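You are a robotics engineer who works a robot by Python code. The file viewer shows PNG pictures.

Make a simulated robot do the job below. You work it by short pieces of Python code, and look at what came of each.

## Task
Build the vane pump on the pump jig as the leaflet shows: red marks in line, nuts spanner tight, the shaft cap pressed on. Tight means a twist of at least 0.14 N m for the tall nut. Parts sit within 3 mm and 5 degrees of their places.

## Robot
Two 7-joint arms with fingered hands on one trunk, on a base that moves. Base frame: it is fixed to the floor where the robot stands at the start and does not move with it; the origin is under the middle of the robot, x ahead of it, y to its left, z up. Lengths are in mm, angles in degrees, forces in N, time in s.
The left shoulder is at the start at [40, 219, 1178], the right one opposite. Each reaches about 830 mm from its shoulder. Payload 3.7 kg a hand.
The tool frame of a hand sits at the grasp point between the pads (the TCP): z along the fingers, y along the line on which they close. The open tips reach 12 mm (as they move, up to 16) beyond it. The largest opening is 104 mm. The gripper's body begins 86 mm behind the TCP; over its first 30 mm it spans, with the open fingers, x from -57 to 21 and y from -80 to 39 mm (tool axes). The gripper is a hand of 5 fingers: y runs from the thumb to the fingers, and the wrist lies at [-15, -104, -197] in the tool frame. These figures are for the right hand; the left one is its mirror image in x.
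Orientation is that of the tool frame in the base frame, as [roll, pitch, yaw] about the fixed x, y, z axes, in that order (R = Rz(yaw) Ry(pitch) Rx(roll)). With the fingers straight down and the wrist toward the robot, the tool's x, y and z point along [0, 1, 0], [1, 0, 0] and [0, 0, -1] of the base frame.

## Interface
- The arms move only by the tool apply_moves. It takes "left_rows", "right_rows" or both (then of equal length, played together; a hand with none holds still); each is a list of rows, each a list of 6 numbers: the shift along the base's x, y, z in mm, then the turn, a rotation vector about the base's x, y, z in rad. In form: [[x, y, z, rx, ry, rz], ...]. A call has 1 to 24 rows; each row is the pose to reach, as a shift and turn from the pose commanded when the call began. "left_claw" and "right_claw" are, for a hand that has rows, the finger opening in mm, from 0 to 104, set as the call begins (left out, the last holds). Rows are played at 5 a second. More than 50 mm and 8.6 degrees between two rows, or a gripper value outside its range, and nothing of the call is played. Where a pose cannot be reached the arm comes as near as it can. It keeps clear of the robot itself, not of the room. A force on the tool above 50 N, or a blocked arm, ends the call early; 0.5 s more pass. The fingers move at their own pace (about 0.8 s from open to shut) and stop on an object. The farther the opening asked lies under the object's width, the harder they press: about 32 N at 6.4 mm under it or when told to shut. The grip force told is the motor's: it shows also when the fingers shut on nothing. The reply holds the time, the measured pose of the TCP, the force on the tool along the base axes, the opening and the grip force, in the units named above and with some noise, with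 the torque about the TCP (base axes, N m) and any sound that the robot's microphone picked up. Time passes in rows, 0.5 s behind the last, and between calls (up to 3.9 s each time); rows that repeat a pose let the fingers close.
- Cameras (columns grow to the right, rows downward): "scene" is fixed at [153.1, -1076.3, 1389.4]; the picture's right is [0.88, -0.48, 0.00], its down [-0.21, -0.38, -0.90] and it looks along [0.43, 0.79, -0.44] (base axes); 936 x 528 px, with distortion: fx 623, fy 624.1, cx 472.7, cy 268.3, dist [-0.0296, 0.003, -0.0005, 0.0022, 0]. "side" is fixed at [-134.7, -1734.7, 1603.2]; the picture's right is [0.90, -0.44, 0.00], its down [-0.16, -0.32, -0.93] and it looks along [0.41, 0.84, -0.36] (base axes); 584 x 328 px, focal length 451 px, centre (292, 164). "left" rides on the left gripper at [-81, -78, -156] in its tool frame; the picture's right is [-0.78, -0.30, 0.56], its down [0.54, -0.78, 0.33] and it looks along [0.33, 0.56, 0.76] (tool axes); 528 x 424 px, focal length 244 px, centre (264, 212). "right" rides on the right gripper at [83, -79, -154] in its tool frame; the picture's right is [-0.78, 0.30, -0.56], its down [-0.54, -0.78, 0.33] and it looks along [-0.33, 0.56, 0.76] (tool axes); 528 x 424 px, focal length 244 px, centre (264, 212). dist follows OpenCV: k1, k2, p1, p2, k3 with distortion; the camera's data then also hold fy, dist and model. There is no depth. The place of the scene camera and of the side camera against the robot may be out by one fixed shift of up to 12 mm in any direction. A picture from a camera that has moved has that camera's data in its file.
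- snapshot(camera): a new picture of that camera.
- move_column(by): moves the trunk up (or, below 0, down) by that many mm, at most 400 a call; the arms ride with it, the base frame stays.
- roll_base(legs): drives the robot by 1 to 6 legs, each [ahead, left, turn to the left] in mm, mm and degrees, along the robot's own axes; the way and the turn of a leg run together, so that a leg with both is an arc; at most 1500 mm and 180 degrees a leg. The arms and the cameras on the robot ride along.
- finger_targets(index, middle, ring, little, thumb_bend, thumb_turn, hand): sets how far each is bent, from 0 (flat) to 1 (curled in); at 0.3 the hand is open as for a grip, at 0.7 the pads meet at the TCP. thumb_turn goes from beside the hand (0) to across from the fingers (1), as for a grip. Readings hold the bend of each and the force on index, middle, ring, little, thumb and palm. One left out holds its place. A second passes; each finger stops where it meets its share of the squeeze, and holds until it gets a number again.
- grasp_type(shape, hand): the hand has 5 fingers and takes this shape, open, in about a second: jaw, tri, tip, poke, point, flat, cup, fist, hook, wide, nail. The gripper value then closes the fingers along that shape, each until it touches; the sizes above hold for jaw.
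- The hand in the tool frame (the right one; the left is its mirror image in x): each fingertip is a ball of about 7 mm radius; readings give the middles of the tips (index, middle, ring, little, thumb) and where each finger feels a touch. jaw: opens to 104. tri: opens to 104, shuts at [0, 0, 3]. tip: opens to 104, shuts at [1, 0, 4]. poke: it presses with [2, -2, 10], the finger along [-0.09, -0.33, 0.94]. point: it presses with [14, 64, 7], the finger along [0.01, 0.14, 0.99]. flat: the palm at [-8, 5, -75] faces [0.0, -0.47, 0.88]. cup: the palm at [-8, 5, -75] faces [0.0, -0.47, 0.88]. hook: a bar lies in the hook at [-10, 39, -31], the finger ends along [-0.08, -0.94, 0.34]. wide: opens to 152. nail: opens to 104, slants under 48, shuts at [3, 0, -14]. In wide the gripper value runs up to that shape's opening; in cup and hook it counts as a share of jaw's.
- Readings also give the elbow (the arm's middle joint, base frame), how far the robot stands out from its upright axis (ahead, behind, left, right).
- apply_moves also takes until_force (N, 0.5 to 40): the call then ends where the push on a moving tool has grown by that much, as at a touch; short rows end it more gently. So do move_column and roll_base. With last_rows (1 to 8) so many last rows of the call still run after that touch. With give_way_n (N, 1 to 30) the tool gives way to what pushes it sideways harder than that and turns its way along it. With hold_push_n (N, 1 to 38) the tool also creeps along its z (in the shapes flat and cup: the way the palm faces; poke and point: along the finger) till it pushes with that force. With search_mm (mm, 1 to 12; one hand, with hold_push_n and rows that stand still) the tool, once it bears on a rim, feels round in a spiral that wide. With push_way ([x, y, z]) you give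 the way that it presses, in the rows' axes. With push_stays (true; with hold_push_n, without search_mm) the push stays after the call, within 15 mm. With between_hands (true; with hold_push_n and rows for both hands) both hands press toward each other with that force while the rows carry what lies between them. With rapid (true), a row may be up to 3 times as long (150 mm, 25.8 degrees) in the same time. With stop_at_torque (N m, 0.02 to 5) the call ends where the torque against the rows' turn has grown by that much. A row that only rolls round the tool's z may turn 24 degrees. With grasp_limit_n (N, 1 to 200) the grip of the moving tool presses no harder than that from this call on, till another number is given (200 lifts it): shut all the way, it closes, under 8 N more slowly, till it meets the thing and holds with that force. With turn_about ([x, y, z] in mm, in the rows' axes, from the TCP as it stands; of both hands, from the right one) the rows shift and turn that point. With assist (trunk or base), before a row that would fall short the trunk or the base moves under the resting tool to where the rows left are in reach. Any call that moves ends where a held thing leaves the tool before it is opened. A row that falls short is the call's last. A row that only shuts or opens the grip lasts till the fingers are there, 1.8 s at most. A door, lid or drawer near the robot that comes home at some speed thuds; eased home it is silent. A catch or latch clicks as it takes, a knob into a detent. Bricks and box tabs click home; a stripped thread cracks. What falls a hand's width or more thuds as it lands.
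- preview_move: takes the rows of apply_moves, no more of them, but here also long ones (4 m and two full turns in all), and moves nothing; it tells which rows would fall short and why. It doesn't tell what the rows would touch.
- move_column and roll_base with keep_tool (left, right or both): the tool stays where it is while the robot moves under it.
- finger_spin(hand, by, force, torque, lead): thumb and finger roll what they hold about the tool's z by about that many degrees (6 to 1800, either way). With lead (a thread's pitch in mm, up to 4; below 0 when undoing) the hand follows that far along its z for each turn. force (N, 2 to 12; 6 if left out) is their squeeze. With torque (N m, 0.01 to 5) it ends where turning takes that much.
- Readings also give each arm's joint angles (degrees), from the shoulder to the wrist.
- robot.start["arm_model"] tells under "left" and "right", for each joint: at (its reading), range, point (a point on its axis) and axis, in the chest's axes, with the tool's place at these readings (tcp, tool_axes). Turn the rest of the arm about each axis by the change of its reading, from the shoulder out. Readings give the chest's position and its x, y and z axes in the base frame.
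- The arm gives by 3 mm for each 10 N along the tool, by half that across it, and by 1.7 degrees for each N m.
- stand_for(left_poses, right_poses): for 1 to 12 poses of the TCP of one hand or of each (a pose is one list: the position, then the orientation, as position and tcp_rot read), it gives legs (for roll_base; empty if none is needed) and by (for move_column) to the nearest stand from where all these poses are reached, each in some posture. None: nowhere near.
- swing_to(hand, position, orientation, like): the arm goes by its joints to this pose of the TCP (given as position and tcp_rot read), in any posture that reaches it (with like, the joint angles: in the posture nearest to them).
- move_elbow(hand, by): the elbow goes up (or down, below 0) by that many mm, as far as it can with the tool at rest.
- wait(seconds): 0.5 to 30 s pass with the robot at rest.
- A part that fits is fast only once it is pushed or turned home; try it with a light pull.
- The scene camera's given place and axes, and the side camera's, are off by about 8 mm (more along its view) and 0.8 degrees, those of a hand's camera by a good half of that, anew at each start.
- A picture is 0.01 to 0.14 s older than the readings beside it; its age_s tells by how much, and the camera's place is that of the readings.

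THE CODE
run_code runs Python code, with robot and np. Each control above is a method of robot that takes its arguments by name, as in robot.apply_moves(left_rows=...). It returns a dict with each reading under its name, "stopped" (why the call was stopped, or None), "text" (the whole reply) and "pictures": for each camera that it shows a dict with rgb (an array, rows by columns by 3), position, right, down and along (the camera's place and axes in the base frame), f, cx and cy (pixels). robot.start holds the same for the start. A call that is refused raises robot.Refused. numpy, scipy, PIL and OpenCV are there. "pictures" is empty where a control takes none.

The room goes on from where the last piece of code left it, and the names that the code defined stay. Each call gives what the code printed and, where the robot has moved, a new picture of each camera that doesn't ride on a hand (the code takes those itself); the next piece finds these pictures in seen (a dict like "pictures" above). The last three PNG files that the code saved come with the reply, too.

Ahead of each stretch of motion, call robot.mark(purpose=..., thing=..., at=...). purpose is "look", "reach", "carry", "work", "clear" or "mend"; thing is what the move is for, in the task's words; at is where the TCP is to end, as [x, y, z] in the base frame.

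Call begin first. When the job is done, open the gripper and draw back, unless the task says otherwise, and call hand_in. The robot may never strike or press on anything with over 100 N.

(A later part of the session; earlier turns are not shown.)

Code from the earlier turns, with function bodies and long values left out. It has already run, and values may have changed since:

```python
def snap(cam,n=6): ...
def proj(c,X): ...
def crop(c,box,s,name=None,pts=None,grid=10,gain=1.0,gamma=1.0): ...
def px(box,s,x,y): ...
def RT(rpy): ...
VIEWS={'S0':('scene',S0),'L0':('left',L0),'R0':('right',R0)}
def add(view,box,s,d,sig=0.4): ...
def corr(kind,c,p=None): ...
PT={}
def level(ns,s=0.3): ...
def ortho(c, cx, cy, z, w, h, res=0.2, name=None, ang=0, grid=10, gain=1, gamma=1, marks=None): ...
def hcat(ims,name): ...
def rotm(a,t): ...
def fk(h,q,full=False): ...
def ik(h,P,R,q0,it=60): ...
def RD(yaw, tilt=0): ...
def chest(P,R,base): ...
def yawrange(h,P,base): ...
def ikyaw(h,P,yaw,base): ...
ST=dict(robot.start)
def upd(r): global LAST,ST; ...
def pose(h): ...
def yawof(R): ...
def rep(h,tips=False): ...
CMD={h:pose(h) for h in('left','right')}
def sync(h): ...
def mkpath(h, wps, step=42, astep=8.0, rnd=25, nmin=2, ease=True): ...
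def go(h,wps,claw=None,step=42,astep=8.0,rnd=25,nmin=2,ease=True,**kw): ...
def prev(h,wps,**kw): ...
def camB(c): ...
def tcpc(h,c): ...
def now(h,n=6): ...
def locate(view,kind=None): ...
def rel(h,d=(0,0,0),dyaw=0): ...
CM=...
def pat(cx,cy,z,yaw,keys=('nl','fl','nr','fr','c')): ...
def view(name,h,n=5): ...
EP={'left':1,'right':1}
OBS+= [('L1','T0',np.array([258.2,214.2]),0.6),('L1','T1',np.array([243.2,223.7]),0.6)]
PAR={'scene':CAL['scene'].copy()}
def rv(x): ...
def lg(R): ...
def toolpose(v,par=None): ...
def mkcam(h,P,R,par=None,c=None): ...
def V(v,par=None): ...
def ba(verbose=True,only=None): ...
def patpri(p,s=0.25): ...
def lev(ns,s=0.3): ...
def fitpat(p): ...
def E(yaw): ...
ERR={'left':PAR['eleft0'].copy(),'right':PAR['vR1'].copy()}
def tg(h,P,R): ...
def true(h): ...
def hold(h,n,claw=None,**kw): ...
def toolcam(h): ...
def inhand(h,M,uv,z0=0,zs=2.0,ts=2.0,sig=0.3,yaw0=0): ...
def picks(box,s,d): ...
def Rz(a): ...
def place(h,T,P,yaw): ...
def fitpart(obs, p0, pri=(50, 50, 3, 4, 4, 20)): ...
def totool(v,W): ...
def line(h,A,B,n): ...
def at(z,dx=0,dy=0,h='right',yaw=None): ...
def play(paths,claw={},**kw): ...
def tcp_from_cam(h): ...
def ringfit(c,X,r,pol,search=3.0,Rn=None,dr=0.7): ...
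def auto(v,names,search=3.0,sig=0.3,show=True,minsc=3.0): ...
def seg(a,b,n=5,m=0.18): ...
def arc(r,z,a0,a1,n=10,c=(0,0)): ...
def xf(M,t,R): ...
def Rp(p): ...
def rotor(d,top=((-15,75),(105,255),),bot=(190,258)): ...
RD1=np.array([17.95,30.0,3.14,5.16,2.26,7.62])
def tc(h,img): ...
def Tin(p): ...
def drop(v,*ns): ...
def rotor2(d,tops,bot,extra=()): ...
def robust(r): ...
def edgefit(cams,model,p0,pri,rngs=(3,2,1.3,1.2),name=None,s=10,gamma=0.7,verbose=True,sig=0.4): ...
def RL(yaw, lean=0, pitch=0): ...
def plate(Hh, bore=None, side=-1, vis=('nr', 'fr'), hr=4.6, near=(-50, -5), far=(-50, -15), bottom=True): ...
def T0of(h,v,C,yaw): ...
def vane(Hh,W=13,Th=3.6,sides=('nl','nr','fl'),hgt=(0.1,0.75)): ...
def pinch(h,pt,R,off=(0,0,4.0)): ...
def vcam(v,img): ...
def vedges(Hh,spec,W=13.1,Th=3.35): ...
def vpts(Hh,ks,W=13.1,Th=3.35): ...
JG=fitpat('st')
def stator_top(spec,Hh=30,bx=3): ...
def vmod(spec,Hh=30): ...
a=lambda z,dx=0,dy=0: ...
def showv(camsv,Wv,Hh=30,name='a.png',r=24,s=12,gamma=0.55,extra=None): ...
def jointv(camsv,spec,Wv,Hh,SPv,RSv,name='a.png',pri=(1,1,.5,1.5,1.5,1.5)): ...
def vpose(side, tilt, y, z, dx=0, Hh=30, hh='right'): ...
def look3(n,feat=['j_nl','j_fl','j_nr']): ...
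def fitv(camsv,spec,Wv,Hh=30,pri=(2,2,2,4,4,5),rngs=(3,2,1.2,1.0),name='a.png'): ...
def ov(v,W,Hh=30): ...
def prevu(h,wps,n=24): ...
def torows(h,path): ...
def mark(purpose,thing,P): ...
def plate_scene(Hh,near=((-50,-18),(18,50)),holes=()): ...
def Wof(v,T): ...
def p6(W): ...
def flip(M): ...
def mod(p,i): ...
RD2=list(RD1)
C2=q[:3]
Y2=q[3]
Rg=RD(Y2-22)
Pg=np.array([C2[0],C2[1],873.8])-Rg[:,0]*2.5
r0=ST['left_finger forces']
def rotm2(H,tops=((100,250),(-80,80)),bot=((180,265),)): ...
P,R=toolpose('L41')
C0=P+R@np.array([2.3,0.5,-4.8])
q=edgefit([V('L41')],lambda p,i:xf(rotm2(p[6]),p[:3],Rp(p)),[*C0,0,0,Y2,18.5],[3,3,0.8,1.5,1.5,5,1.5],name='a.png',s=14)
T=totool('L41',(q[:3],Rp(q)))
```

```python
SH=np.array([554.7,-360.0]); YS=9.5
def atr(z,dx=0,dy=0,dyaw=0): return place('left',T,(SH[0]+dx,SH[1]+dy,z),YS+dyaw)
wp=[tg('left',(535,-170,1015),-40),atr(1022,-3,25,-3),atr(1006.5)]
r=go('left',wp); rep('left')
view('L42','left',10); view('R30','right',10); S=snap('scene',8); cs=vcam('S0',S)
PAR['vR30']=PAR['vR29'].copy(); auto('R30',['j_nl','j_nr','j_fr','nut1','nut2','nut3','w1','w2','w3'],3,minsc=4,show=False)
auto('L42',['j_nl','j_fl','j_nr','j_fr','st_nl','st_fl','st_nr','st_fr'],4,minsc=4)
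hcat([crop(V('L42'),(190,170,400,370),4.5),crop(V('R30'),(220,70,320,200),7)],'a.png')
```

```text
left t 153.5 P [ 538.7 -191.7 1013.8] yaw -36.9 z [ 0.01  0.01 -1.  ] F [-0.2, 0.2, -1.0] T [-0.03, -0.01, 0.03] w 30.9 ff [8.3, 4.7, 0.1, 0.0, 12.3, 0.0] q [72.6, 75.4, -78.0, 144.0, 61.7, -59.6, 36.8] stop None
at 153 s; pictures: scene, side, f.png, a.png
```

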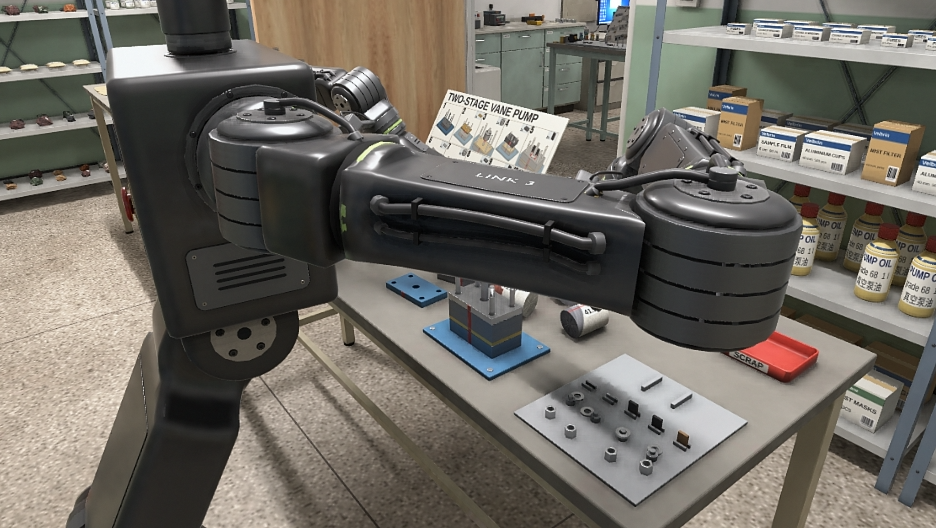

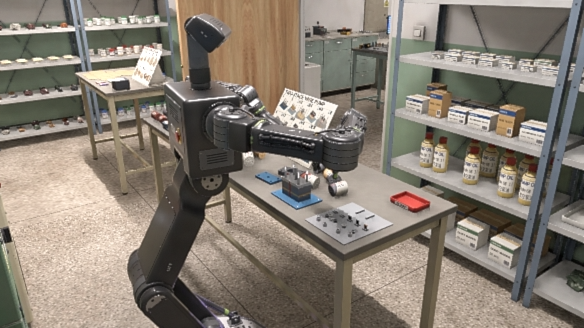

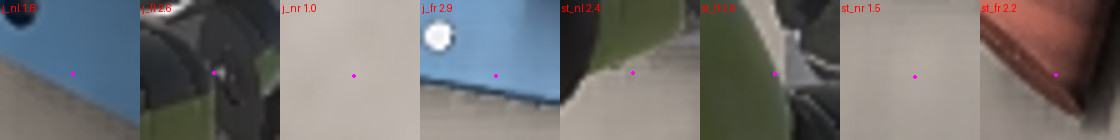

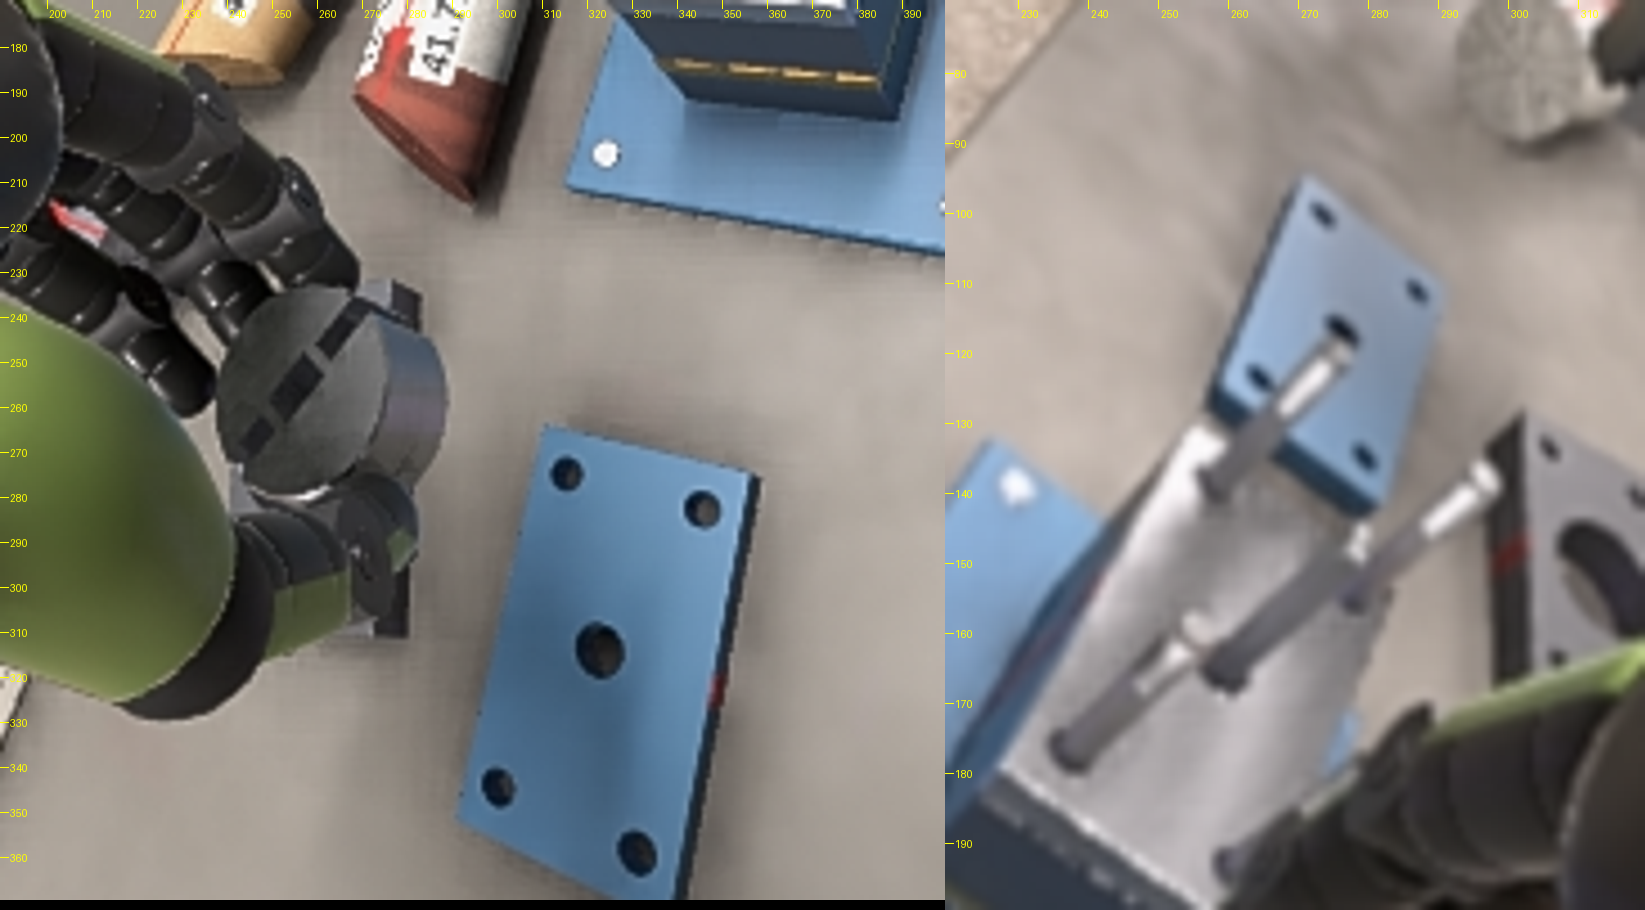

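```python
print('\n'.join(l for l in LAST['text'].split('\n') if not l.startswith('right_')))
print(CMD['left'])
for v in ('L12','L14','L16','L18','L20','L21','L22'):
    if v in CM: print(v,CM[v][0],yawof(CM[v][1]))
```

```text
clock: 153.5
left_position: [538.7, -191.7, 1013.8]
left_tcp_rot: [179.8, -0.6, 53.1]
left_ft_force: [-0.2, 0.2, -1.0]
left_wrist_torque: [-0.03, -0.01, 0.03]
left_width: 30.9
left_finger_force: 14.2
left_shape: jaw
left_bend: [0.57, 0.58, 0.62, 0.62, 0.58, 1.0]
left_finger forces: [8.3, 4.7, 0.1, 0.0, 12.3, 0.0]
left_fingertips: [[-5.9, 22.6, 3.7], [10.9, 22.9, 3.9], [27.9, 18.6, -0.2], [42.9, 20.2, -12.5], [0.5, -21.8, 1.7]]
left_touch: [[-5.2, 19.1, 3.7], [8.5, 19.0, 4.5], -, -, [0.0, -15.6, 1.2]]
left_joint angles: [72.6, 75.4, -78.0, 144.0, 61.7, -59.6, 36.8]
left_elbow: [332.0, 146.0, 1214.5]
left hand out of reach, approached as far as the arm can: row 5 (row 5: joint 4 at its end (1 is at the shoulder); short by 9.0 mm and 1.0 degrees)
left joints allow a turn about the tool's z of: [220.0, 0.0]
trunk travel left (down, up): [-469.0, 3.0]
robot x, y, heading: [193.6, -373.8, 0.2]
stands out: [477.0, 285.0, 585.0, 538.0]
chest position: [199.4, -376.1, 1236.8]
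chest axes: [[1.0, 0.0012, -0.002], [-0.0012, 1.0, -0.0002], [0.002, 0.0002, 1.0]]
(array([ 552.08, -361.33, 1004.09]), array([[ 0.21,  0.98,  0.02],
       [ 0.98, -0.21,  0.02],
       [ 0.03,  0.02, -1.  ]]))
L12 [ 890.47 -271.39  940.45] -44.69472017278143
L14 [ 888.9  -271.92  881.26] -44.73888315777738
L16 [ 888.14 -269.86  873.15] -44.21606455853396
L18 [ 554.79 -360.15 1003.4 ] -173.89950656550252
L20 [ 530.87 -109.66  999.8 ] -54.11338439872662
L21 [ 530.87 -109.66  999.8 ] -54.11338439872662
L22 [ 530.87 -109.66  999.8 ] -54.11338439872662
at 153 s; pictures: none, as the robot has not moved
```

```python
def resync(h):
    P,R=pose(h); Pc=(P+tcp_from_cam(h))/2; CMD[h]=(Pc-ERR[h][:3],rv(ERR[h][3:]).T@R); EP[h]+=1
_play=play
def play(paths,claw={},**kw):
    r=_play(paths,claw,**kw)
    for h in paths:
        k=[k for k in r if 'out of reach' in k and k.startswith(h)]
        if k: print('!!!',k[0],r[k[0]]); resync(h)
    return r
resync('left'); print(CMD['left'][0])
del VIEWS['L42']; OBS[:]=[o for o in OBS if o[0]!='L42']
wp=[tg('left',(585,-250,1022),-30),atr(1020,6,15,-2),atr(1006.5)]
r=prevu('left',wp+[atr(955)])
```

```text
[ 538.92 -192.34 1015.59]
8 rows: every row is in reach
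left fingertips at the last pose, as now bent (base frame): [[572.0, -371.0, 948.0], [576.0, -355.0, 948.0], [574.0, -337.0, 952.0], [579.0, -323.0, 966.0], [529.0, -356.0, 949.0]]
at 153 s; pictures: scene, side
```

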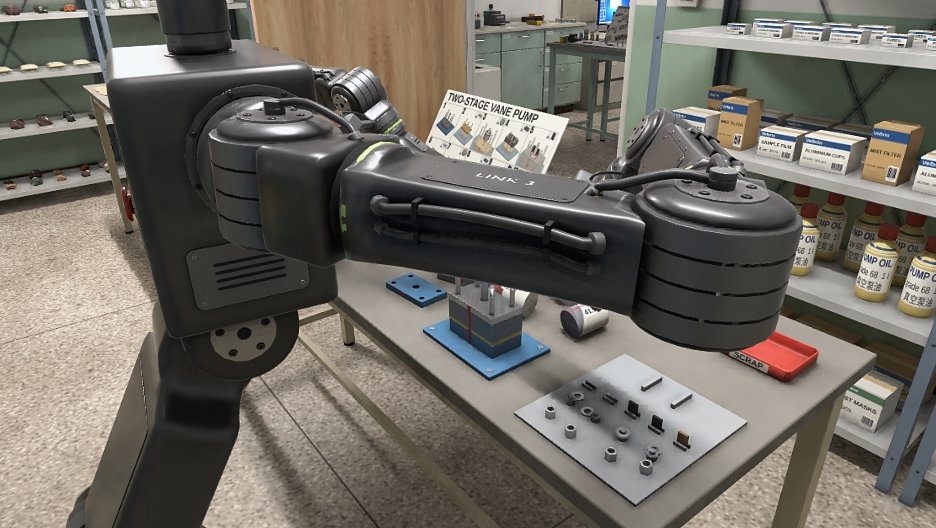

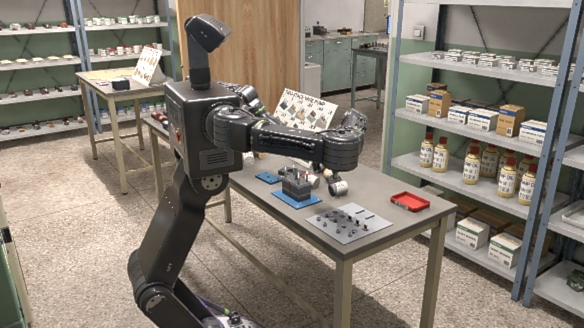

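```python
wp[-1]=atr(1008)
r=go('left',wp); rep('left')
view('L42','left',10); view('R30','right',10); S=snap('scene',8); cs=vcam('S0',S)
PAR['vR30']=PAR['vR29'].copy(); auto('R30',['j_nl','j_nr','j_fr','nut1','nut2','nut3','w1','w2','w3'],3,minsc=4,show=False)
PAR['vL42']=ERR['left'].copy(); auto('L42',['j_nl','j_fl','j_nr','j_fr','st_nl','st_fl','st_nr','st_fr'],5,minsc=4)
hcat([crop(V('L42'),(190,170,400,370),4.5),crop(V('R30'),(230,70,330,200),7)],'a.png')
```

```text
left t 155.8 P [ 550.8 -361.9 1002.9] yaw -12.4 z [ 0.02  0.02 -1.  ] F [0.6, -0.2, -1.4] T [0.01, 0.02, -0.01] w 30.8 ff [7.2, 3.3, 0.0, 0.1, 10.6, 0.0] q [74.2, 23.6, -84.2, 135.2, 40.4, -103.2, 89.0] stop None
at 156 s; pictures: scene, side, f.png, a.png
```

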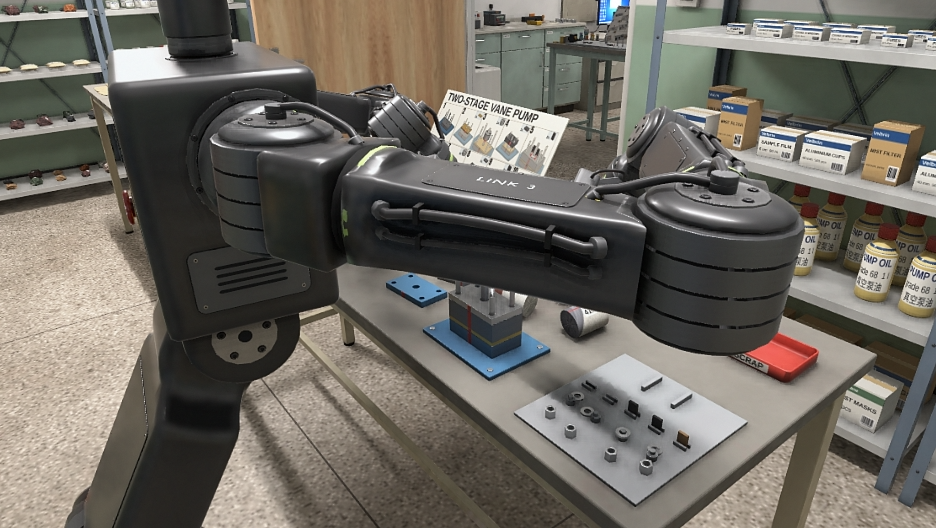

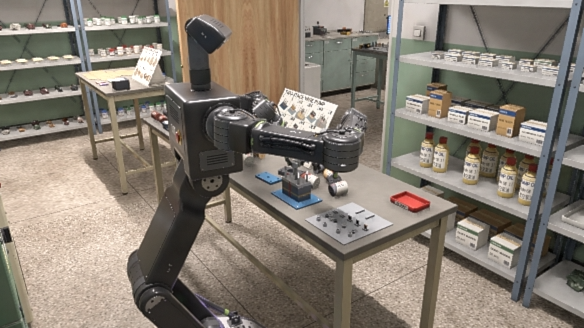

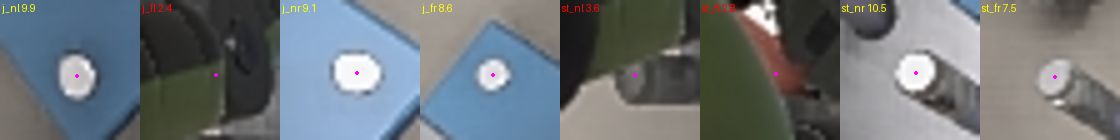

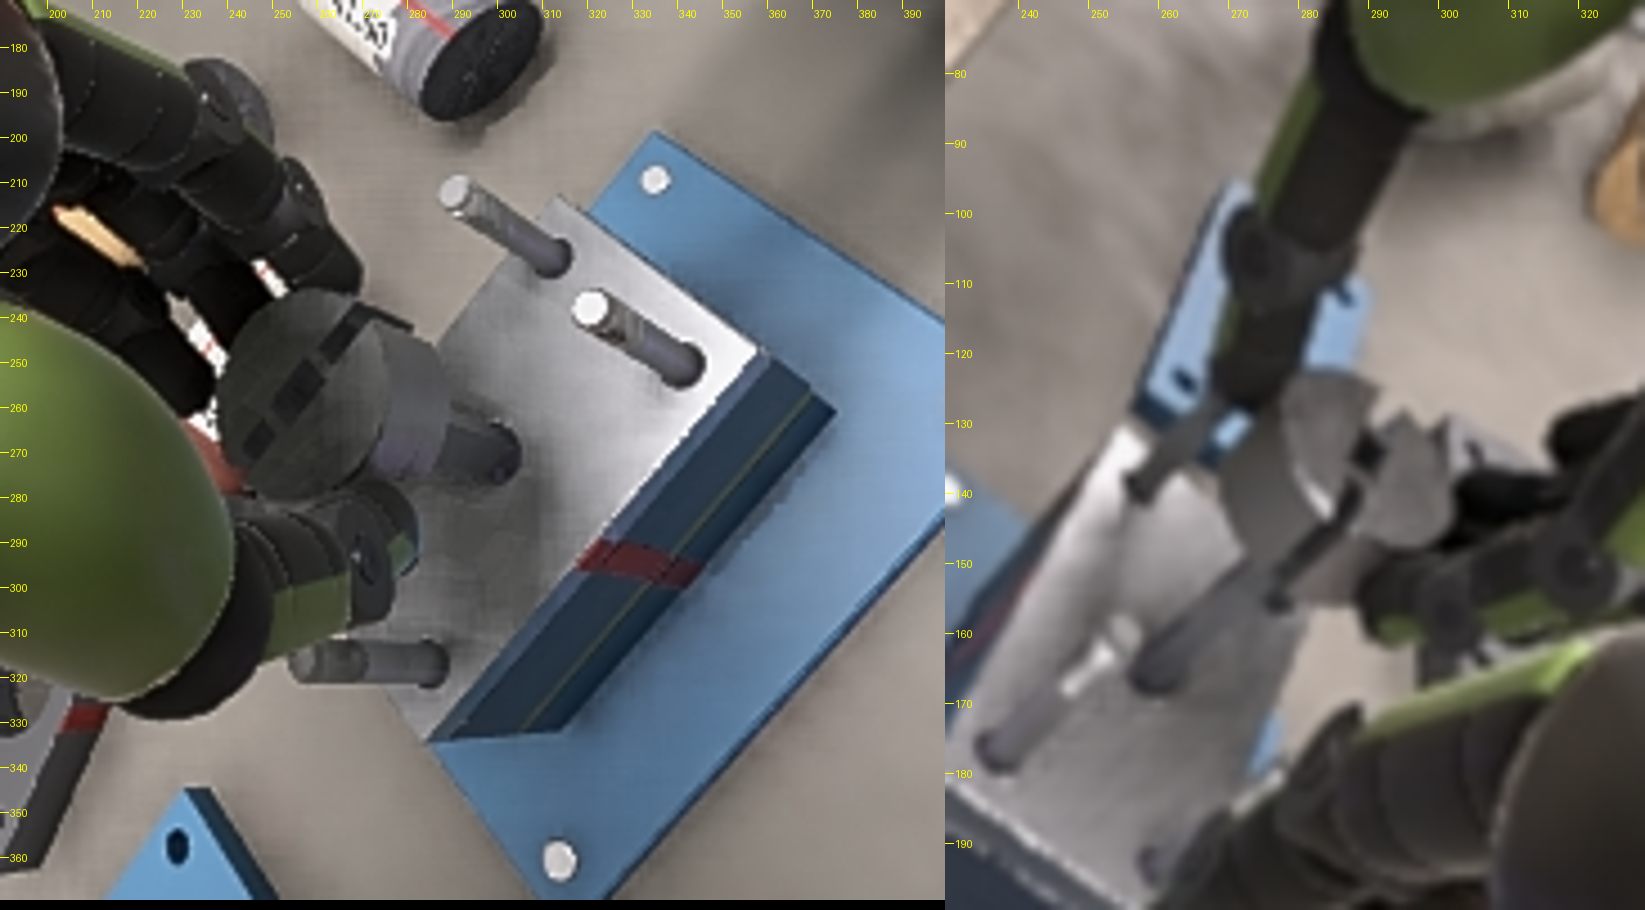

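```python
ba(False); print(PAR['vL42'],PAR['vR30'])
d=list(RD1); d[1]=19.8
MRr=np.vstack([arc(17.95,0,-80,0,8),arc(17.95,0,10,80,8),arc(17.95,0,100,150,6),arc(17.95,0,200,255,6),arc(17.95,-19.8,190,255,8),arc(17.95,-19.8,282,310,4),seg((2.26,-17.8,0),(2.26,-17.8,-19.8),6),seg((-2.26,-17.8,0),(-2.26,-17.8,-19.8),6),seg((2.26,8,0),(2.26,17,0),4),seg((-2.26,8,0),(-2.26,17,0),4)])
def mod(p,i): return xf([rotm2(19.8,bot=((195,262),)),MRr][i],p[:3]+p[6+3*i:9+3*i],Rp(p))
W=Wof('L42',T); print(np.array(p6(W)))
q=edgefit([V('L42'),V('R30')],mod,p6(W)+[0]*6,[2,2,2,1.5,1.5,3]+[.25]*3+[.5]*3,name='a.png',s=14,rngs=(2,1.5,1.2,1.0))
print('bottom',q[:3]+Rp(q)@[0,0,-19.8], PT['shaft'])
```

```text
[-0.69 -0.34 -2.29 -0.28  0.12 -0.07] [-2.07 -2.94  1.48  0.07  0.36 -0.32]
[ 554.18 -360.48 1007.69   -0.03    0.28    9.65]
edgefit [ 553.17 -360.02 1007.18   -0.66   -1.26    8.77    0.08   -0.09   -0.     -0.37    0.38   -0.02] 
   sd [0.3  0.31 0.41 0.43 0.45 0.4  0.23 0.24 0.23 0.29 0.42 0.37] rms px 0.24
bottom [ 553.64 -360.18  987.39] [ 554.5  -359.76  982.02]
at 156 s; pictures: a.png
```

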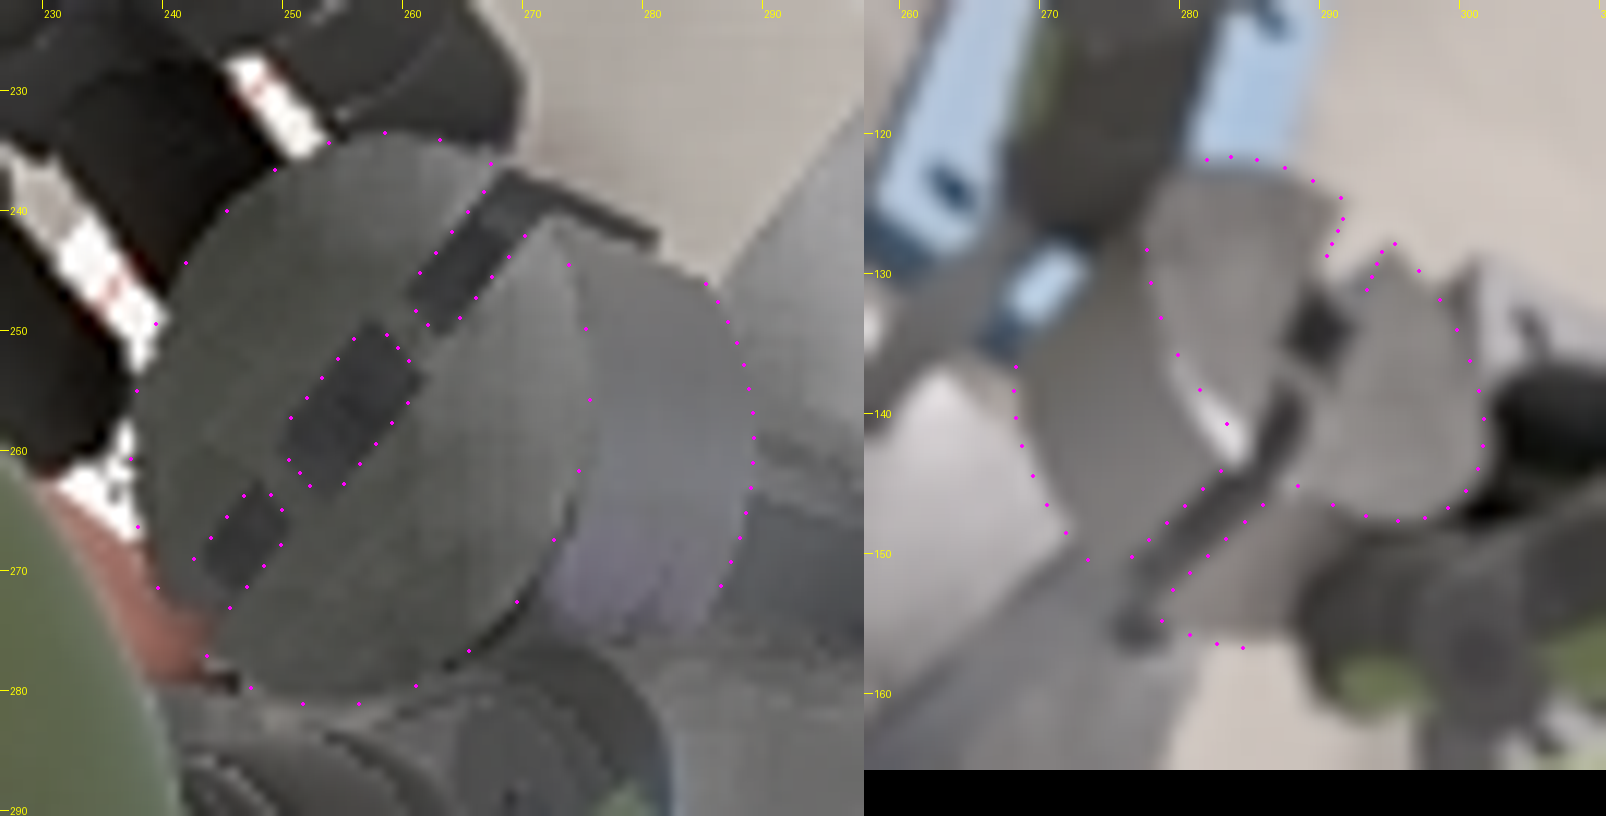

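```python
ERR['left']=PAR['vL42'].copy(); T=totool('L42',(q[:3],Rp(q))); SH=np.array([554.65,-359.95]); YS=9.4
mark('work','short rotor',atr(955))
pth=[atr(z) for z in (1005,1002.5,1000,997,993,988)]
r=play({'left':pth},until_force=4); rep('left',True); print(CMD['left'][0]-pth[-1][0])
if not r['stopped']:
    pth=[atr(z) for z in (980,972,965,960,957,955,953.6)]
    r=play({'left':pth},until_force=5); rep('left',True); print(CMD['left'][0]-pth[-1][0],ST['left_touch'])
view('L43','left',6); view('R31','right',6)
hcat([crop(V('L43'),(190,170,400,370),4.5),crop(V('R31'),(230,90,330,200),8)],'a.png')
```

```text
left t 157.9 P [ 552.  -360.9  984.1] yaw -11.9 z [ 0.01  0.03 -1.  ] F [1.9, 0.7, -1.1] T [0.01, 0.0, -0.04] w 31.1 ff [8.3, 5.1, 0.1, 0.0, 11.6, 0.1] q [72.2, 23.8, -86.2, 133.8, 38.1, -101.9, 88.8] stop None
  tips [[-5.9, 22.6, 3.7], [10.7, 22.8, 3.7], [27.9, 18.6, -0.2], [42.9, 20.2, -12.5], [0.2, -22.0, 1.6]] bend [0.58, 0.58, 0.62, 0.62, 0.58, 1.0]
[0. 0. 0.]
left t 160.1 P [ 552.6 -361.   950.6] yaw -11.9 z [ 0.01  0.03 -1.  ] F [2.8, -0.7, -0.8] T [-0.03, -0.05, 0.01] w 31.4 ff [9.1, 5.4, 0.1, 0.0, 10.7, 0.0] q [68.8, 24.6, -91.1, 132.0, 31.5, -98.2, 89.3] stop None
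  tips [[-5.9, 22.6, 3.7], [10.7, 22.8, 3.7], [27.9, 18.6, -0.2], [42.9, 20.2, -12.5], [0.2, -22.0, 1.6]] bend [0.58, 0.58, 0.62, 0.62, 0.58, 1.0]
[0. 0. 0.] [[-5.1, 19.3, 3.8], [9.5, 18.5, 2.8], None, None, [0.0, -15.9, 1.8]]
at 160 s; pictures: scene, side, a.png
```

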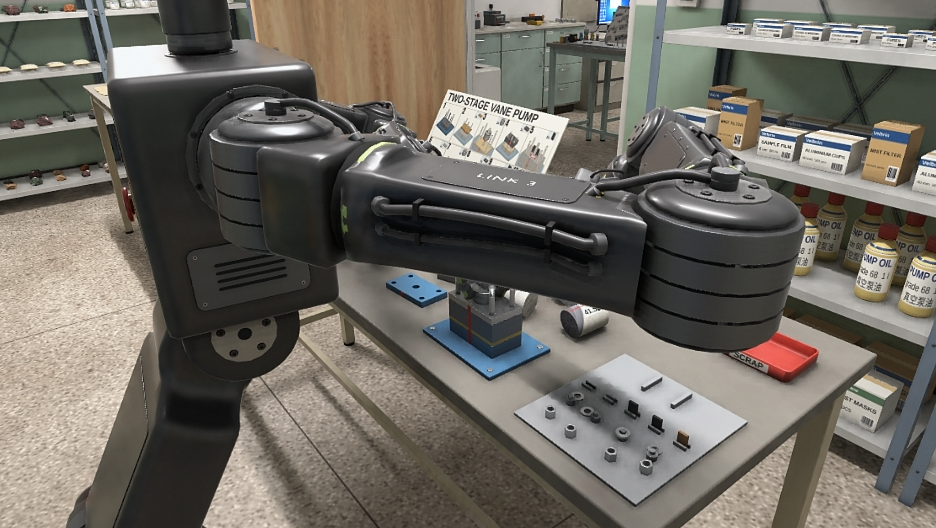

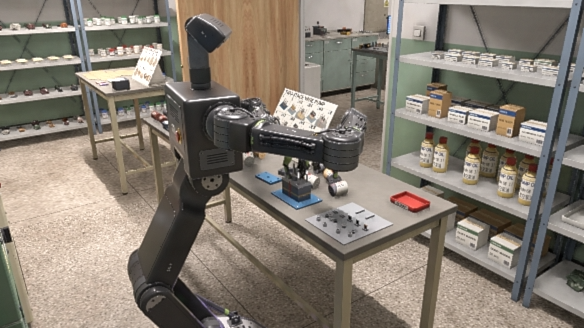

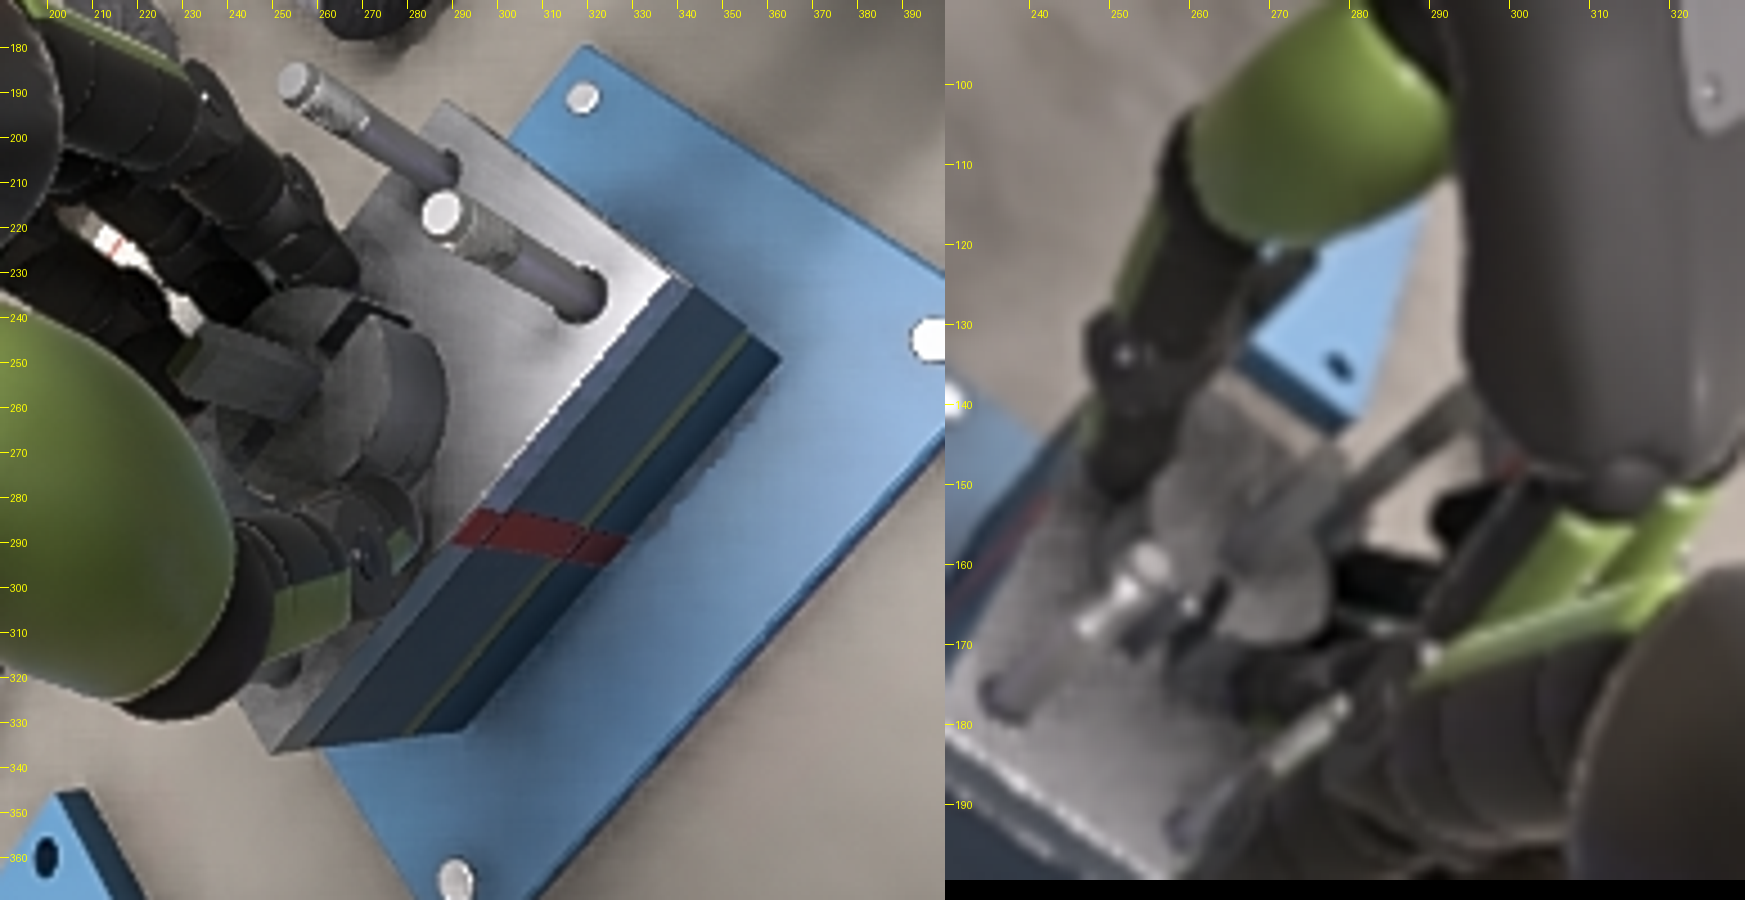

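```python
P,R=CMD['left']
S2=fitpat('s2'); print(S2)
Rg=RD(S2[3]); Pg=np.array([S2[0],S2[1],872.5])-Rg[:,0]*3.5
wp=[(P+[0,0,60],R),tg('left',(610,-260,1005),8),tg('left',Pg+[0,0,50],Rg)]
prevu('left',wp+[tg('left',Pg,Rg)])
mark('clear','short rotor',P+[0,0,60])
r=hold('left',1,claw=52); rep('left')
mark('reach','thin stator',Pg)
r=go('left',wp,claw=78); rep('left')
upd(robot.grasp_type(shape='tri',hand='left')); rep('left',True)
view('L44','left',8); view('R32','right',8); S=snap('scene',6)
PAR['vL44']=ERR['left'].copy(); auto('L44',['s2_nl','s2_fl','s2_nr','s2_fr','j_fl','j_nl'],5,minsc=4)
hcat([crop(V('L44'),(160,130,460,420),3.2),crop(V('R32'),(230,110,310,200),9)],'a.png')
```

```text
[ 635.19 -157.08  879.93   27.82]
10 rows: every row is in reach
left fingertips at the last pose, as now bent (base frame): [[659.0, -154.0, 869.0], [651.0, -139.0, 870.0], [639.0, -126.0, 873.0], [634.0, -112.0, 886.0], [617.0, -169.0, 871.0]]
left t 161.3 P [ 551.5 -360.6  951. ] yaw -11.9 z [ 0.01  0.03 -1.  ] F [0.0, 0.3, -1.2] T [-0.03, -0.02, -0.02] w 51.6 ff [0.0, 0.0, 0.0, 0.0, 0.0, 0.0] q [68.7, 24.6, -91.0, 132.0, 31.6, -98.3, 89.3] stop None
left t 164.1 P [ 636.8 -160.1  923.7] yaw 27.6 z [ 0.01  0.   -1.  ] F [0.2, -0.4, 0.1] T [-0.02, -0.01, 0.04] w 75.9 ff [0.1, 0.0, 0.0, 0.0, 0.0, 0.0] q [63.3, 51.4, -83.7, 124.7, 31.1, -94.0, 100.1] stop None
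left t 165.0 P [ 636.8 -160.1  923.8] yaw 27.7 z [ 0.01  0.   -1.  ] F [-0.5, -0.9, -1.0] T [0.0, 0.03, 0.0] w 103.7 ff [0.1, 0.0, 0.1, 0.1, 0.1, 0.0] q [63.3, 51.4, -83.7, 124.7, 31.1, -94.1, 100.1] stop None
  tips [[-7.5, 58.7, 2.6], [8.6, 59.0, 3.9], [25.3, -6.9, -51.8], [36.4, -8.7, -57.3], [0.4, -59.3, 2.6]] bend [0.3, 0.3, 0.93, 0.93, 0.33, 0.97]
at 165 s; pictures: scene, side, f.png, a.png
```

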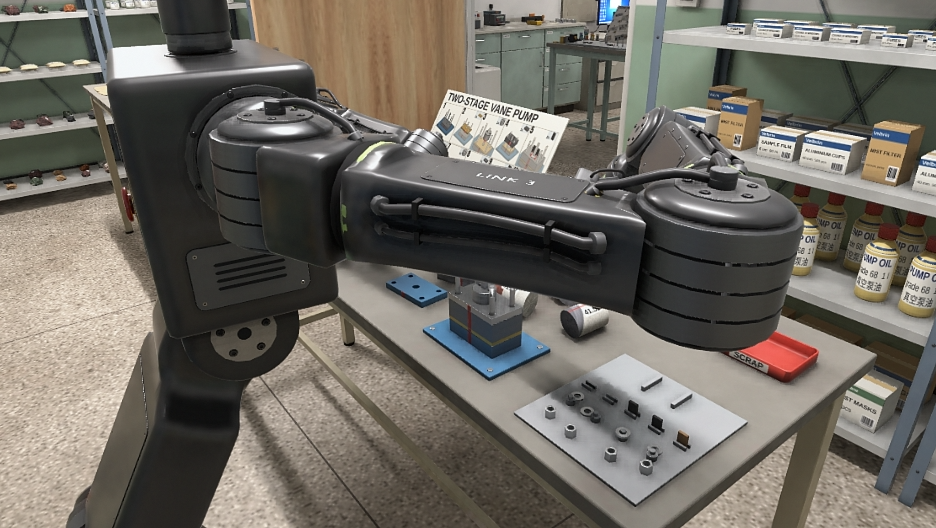

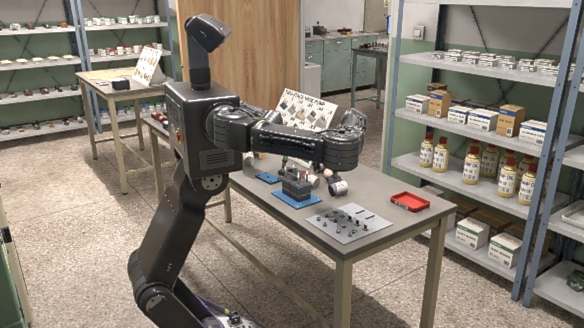

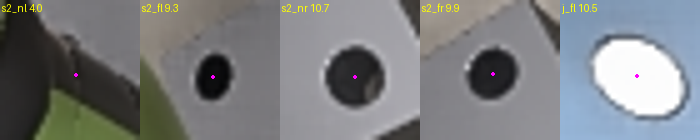

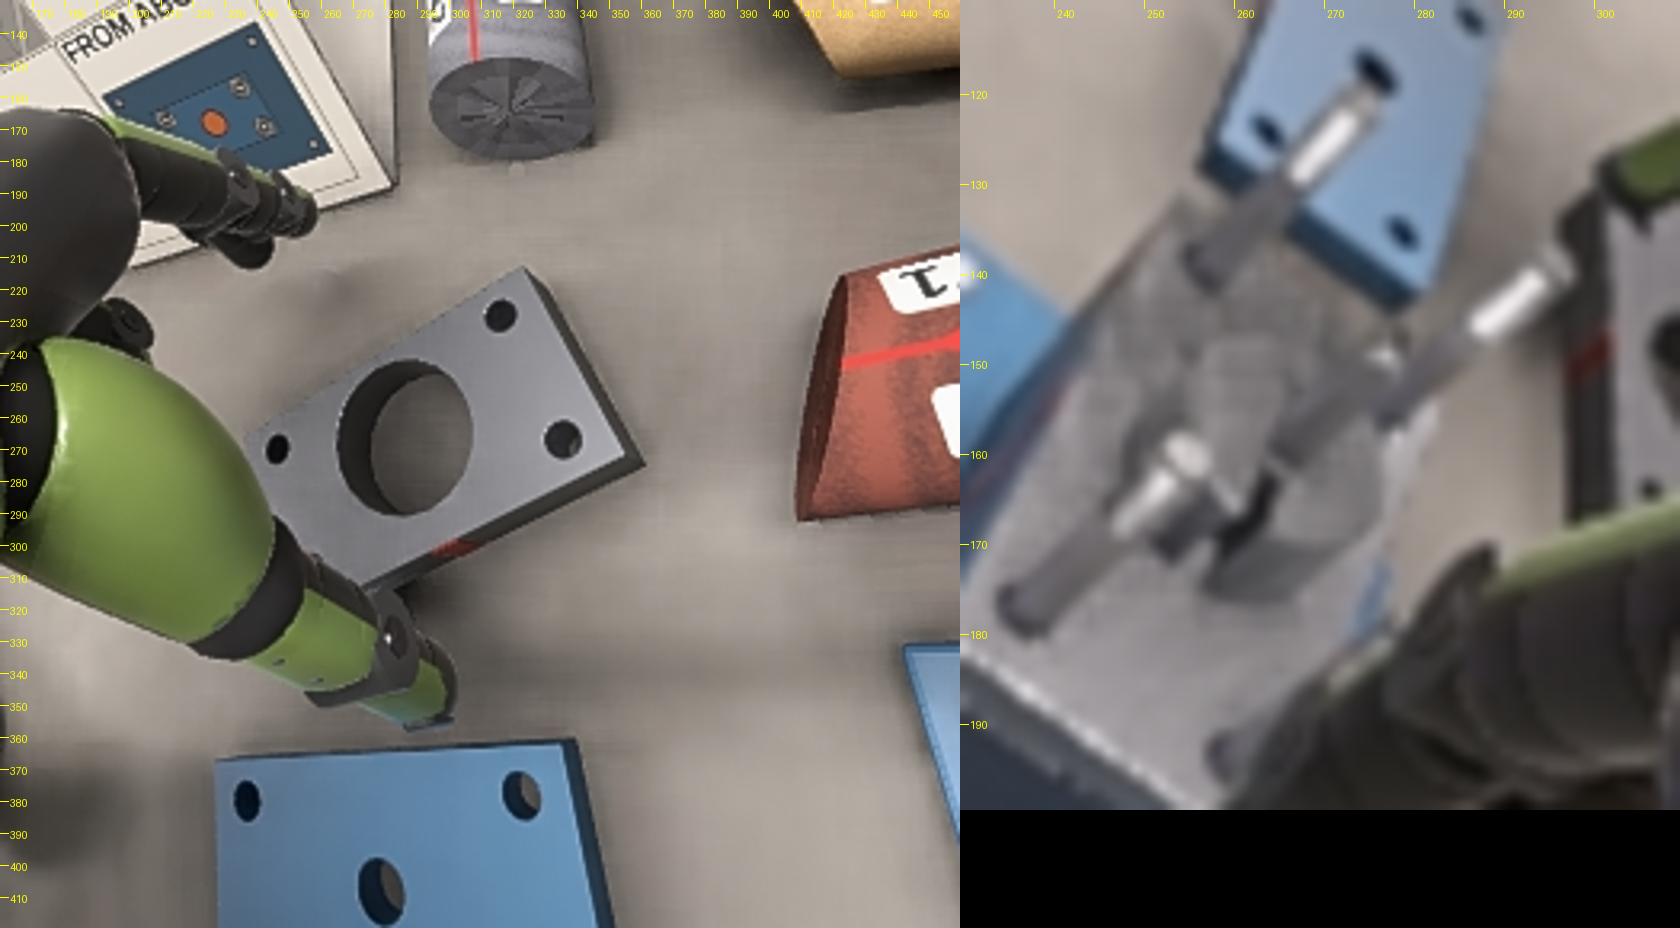

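```python
drop('L44','s2_nl'); ba(False); ERR['left']=PAR['vL44'].copy(); print(ERR['left'])
S2=fitpat('s2'); print(S2)
Rg=RD(S2[3]); Pg=np.array([S2[0],S2[1],873.8])-Rg[:,0]*3.5
r=go('left',[tg('left',Pg,Rg)],claw=72,step=20); rep('left')
def grip(h,claw,lim,need,n=3):
    r=hold(h,1,claw=claw,grasp_limit_n=lim)
    for i in range(n):
        if ST[h+'_finger forces'][4]>=need: break
        r=hold(h,1)
    rep(h,True); return ST[h+'_finger forces'][4]>=need
ok=grip('left',0,30,20)
if ok:
    mark('carry','thin stator',(JG[0],JG[1],948))
    P,R=CMD['left']
    r=play({'left':[(P+[0,0,z],R) for z in (3,12,30,45)]}); rep('left',True); print(ST['left_touch'])
    view('L45','left',10); PAR['vL45']=ERR['left'].copy()
    crop(V('L45'),(190,170,380,340),5,'a.png')
```

```text
[-1.4   0.12 -1.23 -0.22 -0.16 -0.2 ]
[ 635.15 -157.08  879.94   27.79]
left t 166.3 P [ 635.8 -160.5  874.4] yaw 28.0 z [ 0.  0. -1.] F [0.7, 0.2, -0.4] T [-0.02, 0.01, -0.02] w 70.1 ff [0.0, 0.0, 0.1, 0.1, 0.1, 0.1] q [57.9, 49.5, -86.2, 119.6, 24.8, -89.5, 101.8] stop None
left t 167.8 P [ 635.3 -160.4  874.1] yaw 27.9 z [-0.  0. -1.] F [0.8, -0.1, 0.3] T [-0.01, -0.01, -0.03] w 47.8 ff [15.3, 14.6, 0.1, 0.0, 29.3, 0.0] q [57.8, 49.6, -86.2, 119.7, 24.8, -89.5, 101.8] stop None
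  tips [[-8.6, 34.3, 4.0], [8.5, 34.5, 3.1], [24.6, -7.1, -60.4], [36.0, -7.0, -65.7], [-1.3, -31.9, 2.5]] bend [0.49, 0.49, 0.98, 0.99, 0.56, 1.0]
left t 169.0 P [ 636.8 -161.2  918.4] yaw 28.0 z [ 0.  0. -1.] F [0.2, 0.8, -5.8] T [-0.02, -0.03, 0.06] w 45.2 ff [15.0, 14.1, 0.1, 0.0, 29.1, 0.0] q [62.7, 51.0, -83.8, 124.1, 30.7, -94.0, 100.3] stop None
  tips [[-8.6, 34.3, 4.0], [8.5, 34.5, 3.1], [24.9, -3.9, -66.1], [37.5, -5.5, -70.2], [-0.3, -32.6, 2.4]] bend [0.49, 0.5, 1.0, 1.0, 0.55, 1.0]
[[-8.1, 30.2, 3.6], [9.4, 29.5, 4.5], None, None, [0.1, -28.3, 3.1]]
at 169 s; pictures: scene, side, a.png
```

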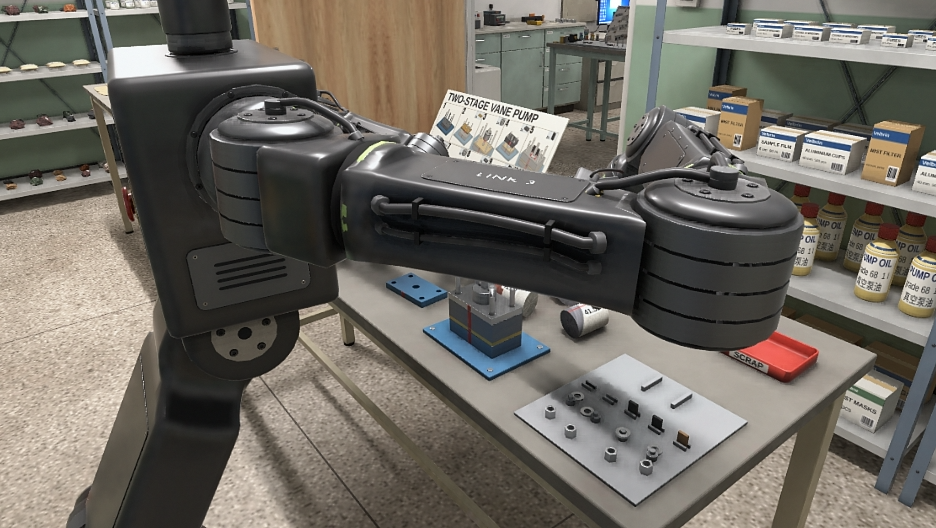

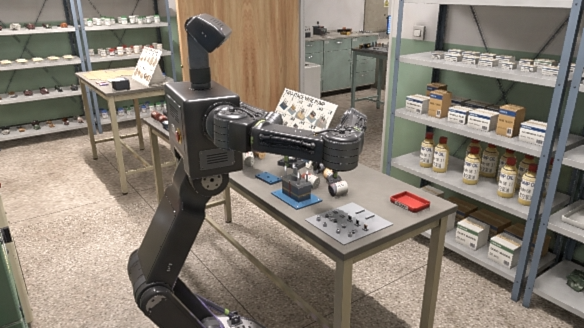

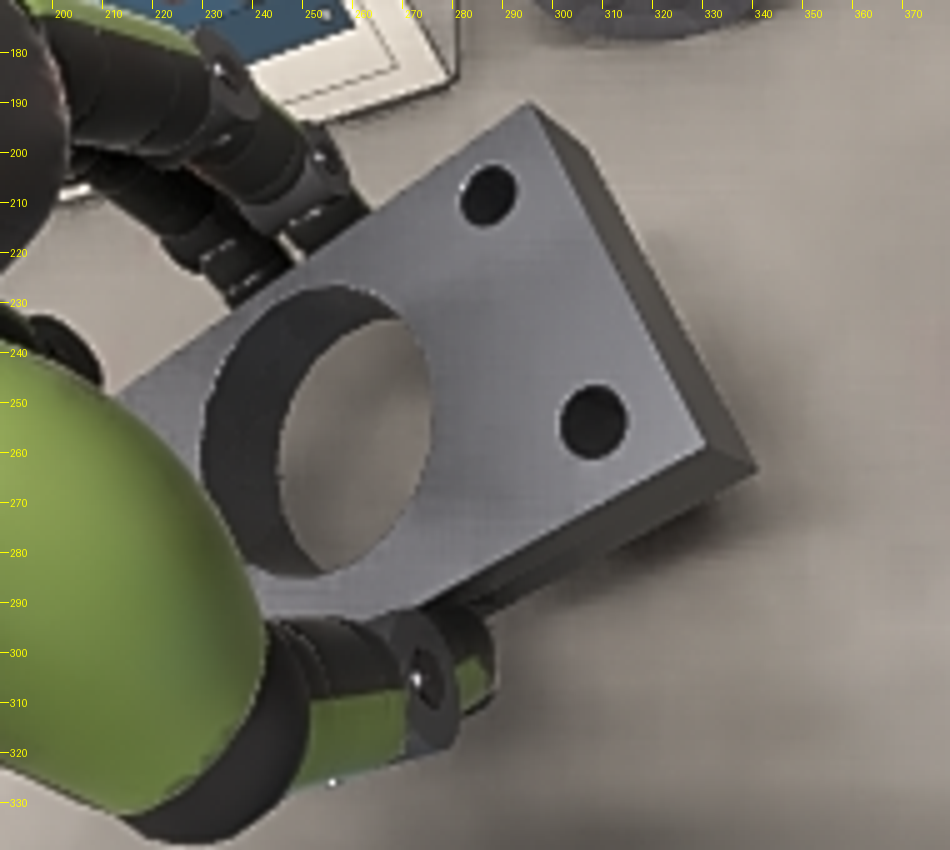

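```python
def st2(H): return np.vstack([plate(H,bore=(3,0,345),side=-1,vis=('nr','fr'),near=(-50,-8),far=(-50,28)),arc(22,-H,-30,170,12,(3,0))])
P,R=toolpose('L45'); C0=P+R@np.array([3.5,0.7,-6.1])
q=edgefit([V('L45')],lambda p,i:xf(st2(p[6]),p[:3],Rp(p)),[*C0,0,0,S2[3],20],[3,3,1.5,2,2,3,1],name='b.png',s=7)
T=totool('L45',(q[:3],Rp(q))); print(T)
wp=[tg('left',(625,-215,1005),22),at(1022,6,25,'left',JG[3]+2),at(1007,h='left')]
rr=prevu('left',wp+[at(955,h='left')])
if 'every row is in reach' in rr['text'] and abs(q[3])<4 and abs(q[4])<4:
    r=go('left',wp); rep('left',True)
    view('L46','left',10); view('R33','right',10); S=snap('scene',8); cs=vcam('S0',S)
    PAR['vR33']=PAR['vR30'].copy(); auto('R33',['j_nl','j_nr','j_fr','nut1','nut2','nut3','w1','w2','w3'],3,minsc=4,show=False)
    PAR['vL46']=PAR['vL42'].copy(); auto('L46',['j_nl','j_fl','j_nr','j_fr'],5,minsc=4)
    hcat([crop(V('L46'),(190,170,440,370),4),crop(V('R33'),(230,70,340,200),6)],'a.png')
```

```text
edgefit [ 635.65 -156.91  924.9    -1.35    0.09   28.31   19.44] 
   sd [0.11 0.17 0.29 0.26 0.27 0.13 0.31] rms px 0.21
(array([ 3.41,  0.52, -6.1 ]), array([[ 0.01,  1.  ,  0.02],
       [ 1.  , -0.01,  0.  ],
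       [ 0.  ,  0.02, -1.  ]]))
9 rows: every row is in reach
left fingertips at the last pose, as now bent (base frame): [[589.0, -365.0, 944.0], [587.0, -348.0, 945.0], [547.0, -340.0, 1015.0], [543.0, -329.0, 1019.0], [522.0, -368.0, 945.0]]
left t 171.7 P [ 554.9 -362.2 1001.1] yaw 9.0 z [-0.    0.02 -1.  ] F [0.2, 0.2, -5.3] T [-0.04, -0.02, -0.01] w 44.2 ff [14.5, 14.2, 0.0, 0.0, 28.5, 0.0] q [93.6, 14.3, -101.1, 129.4, 55.8, -102.0, 123.1] stop None
  tips [[-8.6, 32.6, 3.9], [8.3, 33.9, 3.9], [24.9, -3.9, -66.1], [37.5, -5.5, -70.2], [0.5, -32.5, 3.2]] bend [0.5, 0.49, 1.0, 1.0, 0.55, 1.0]
at 172 s; pictures: scene, side, b.png, f.png, a.png
```

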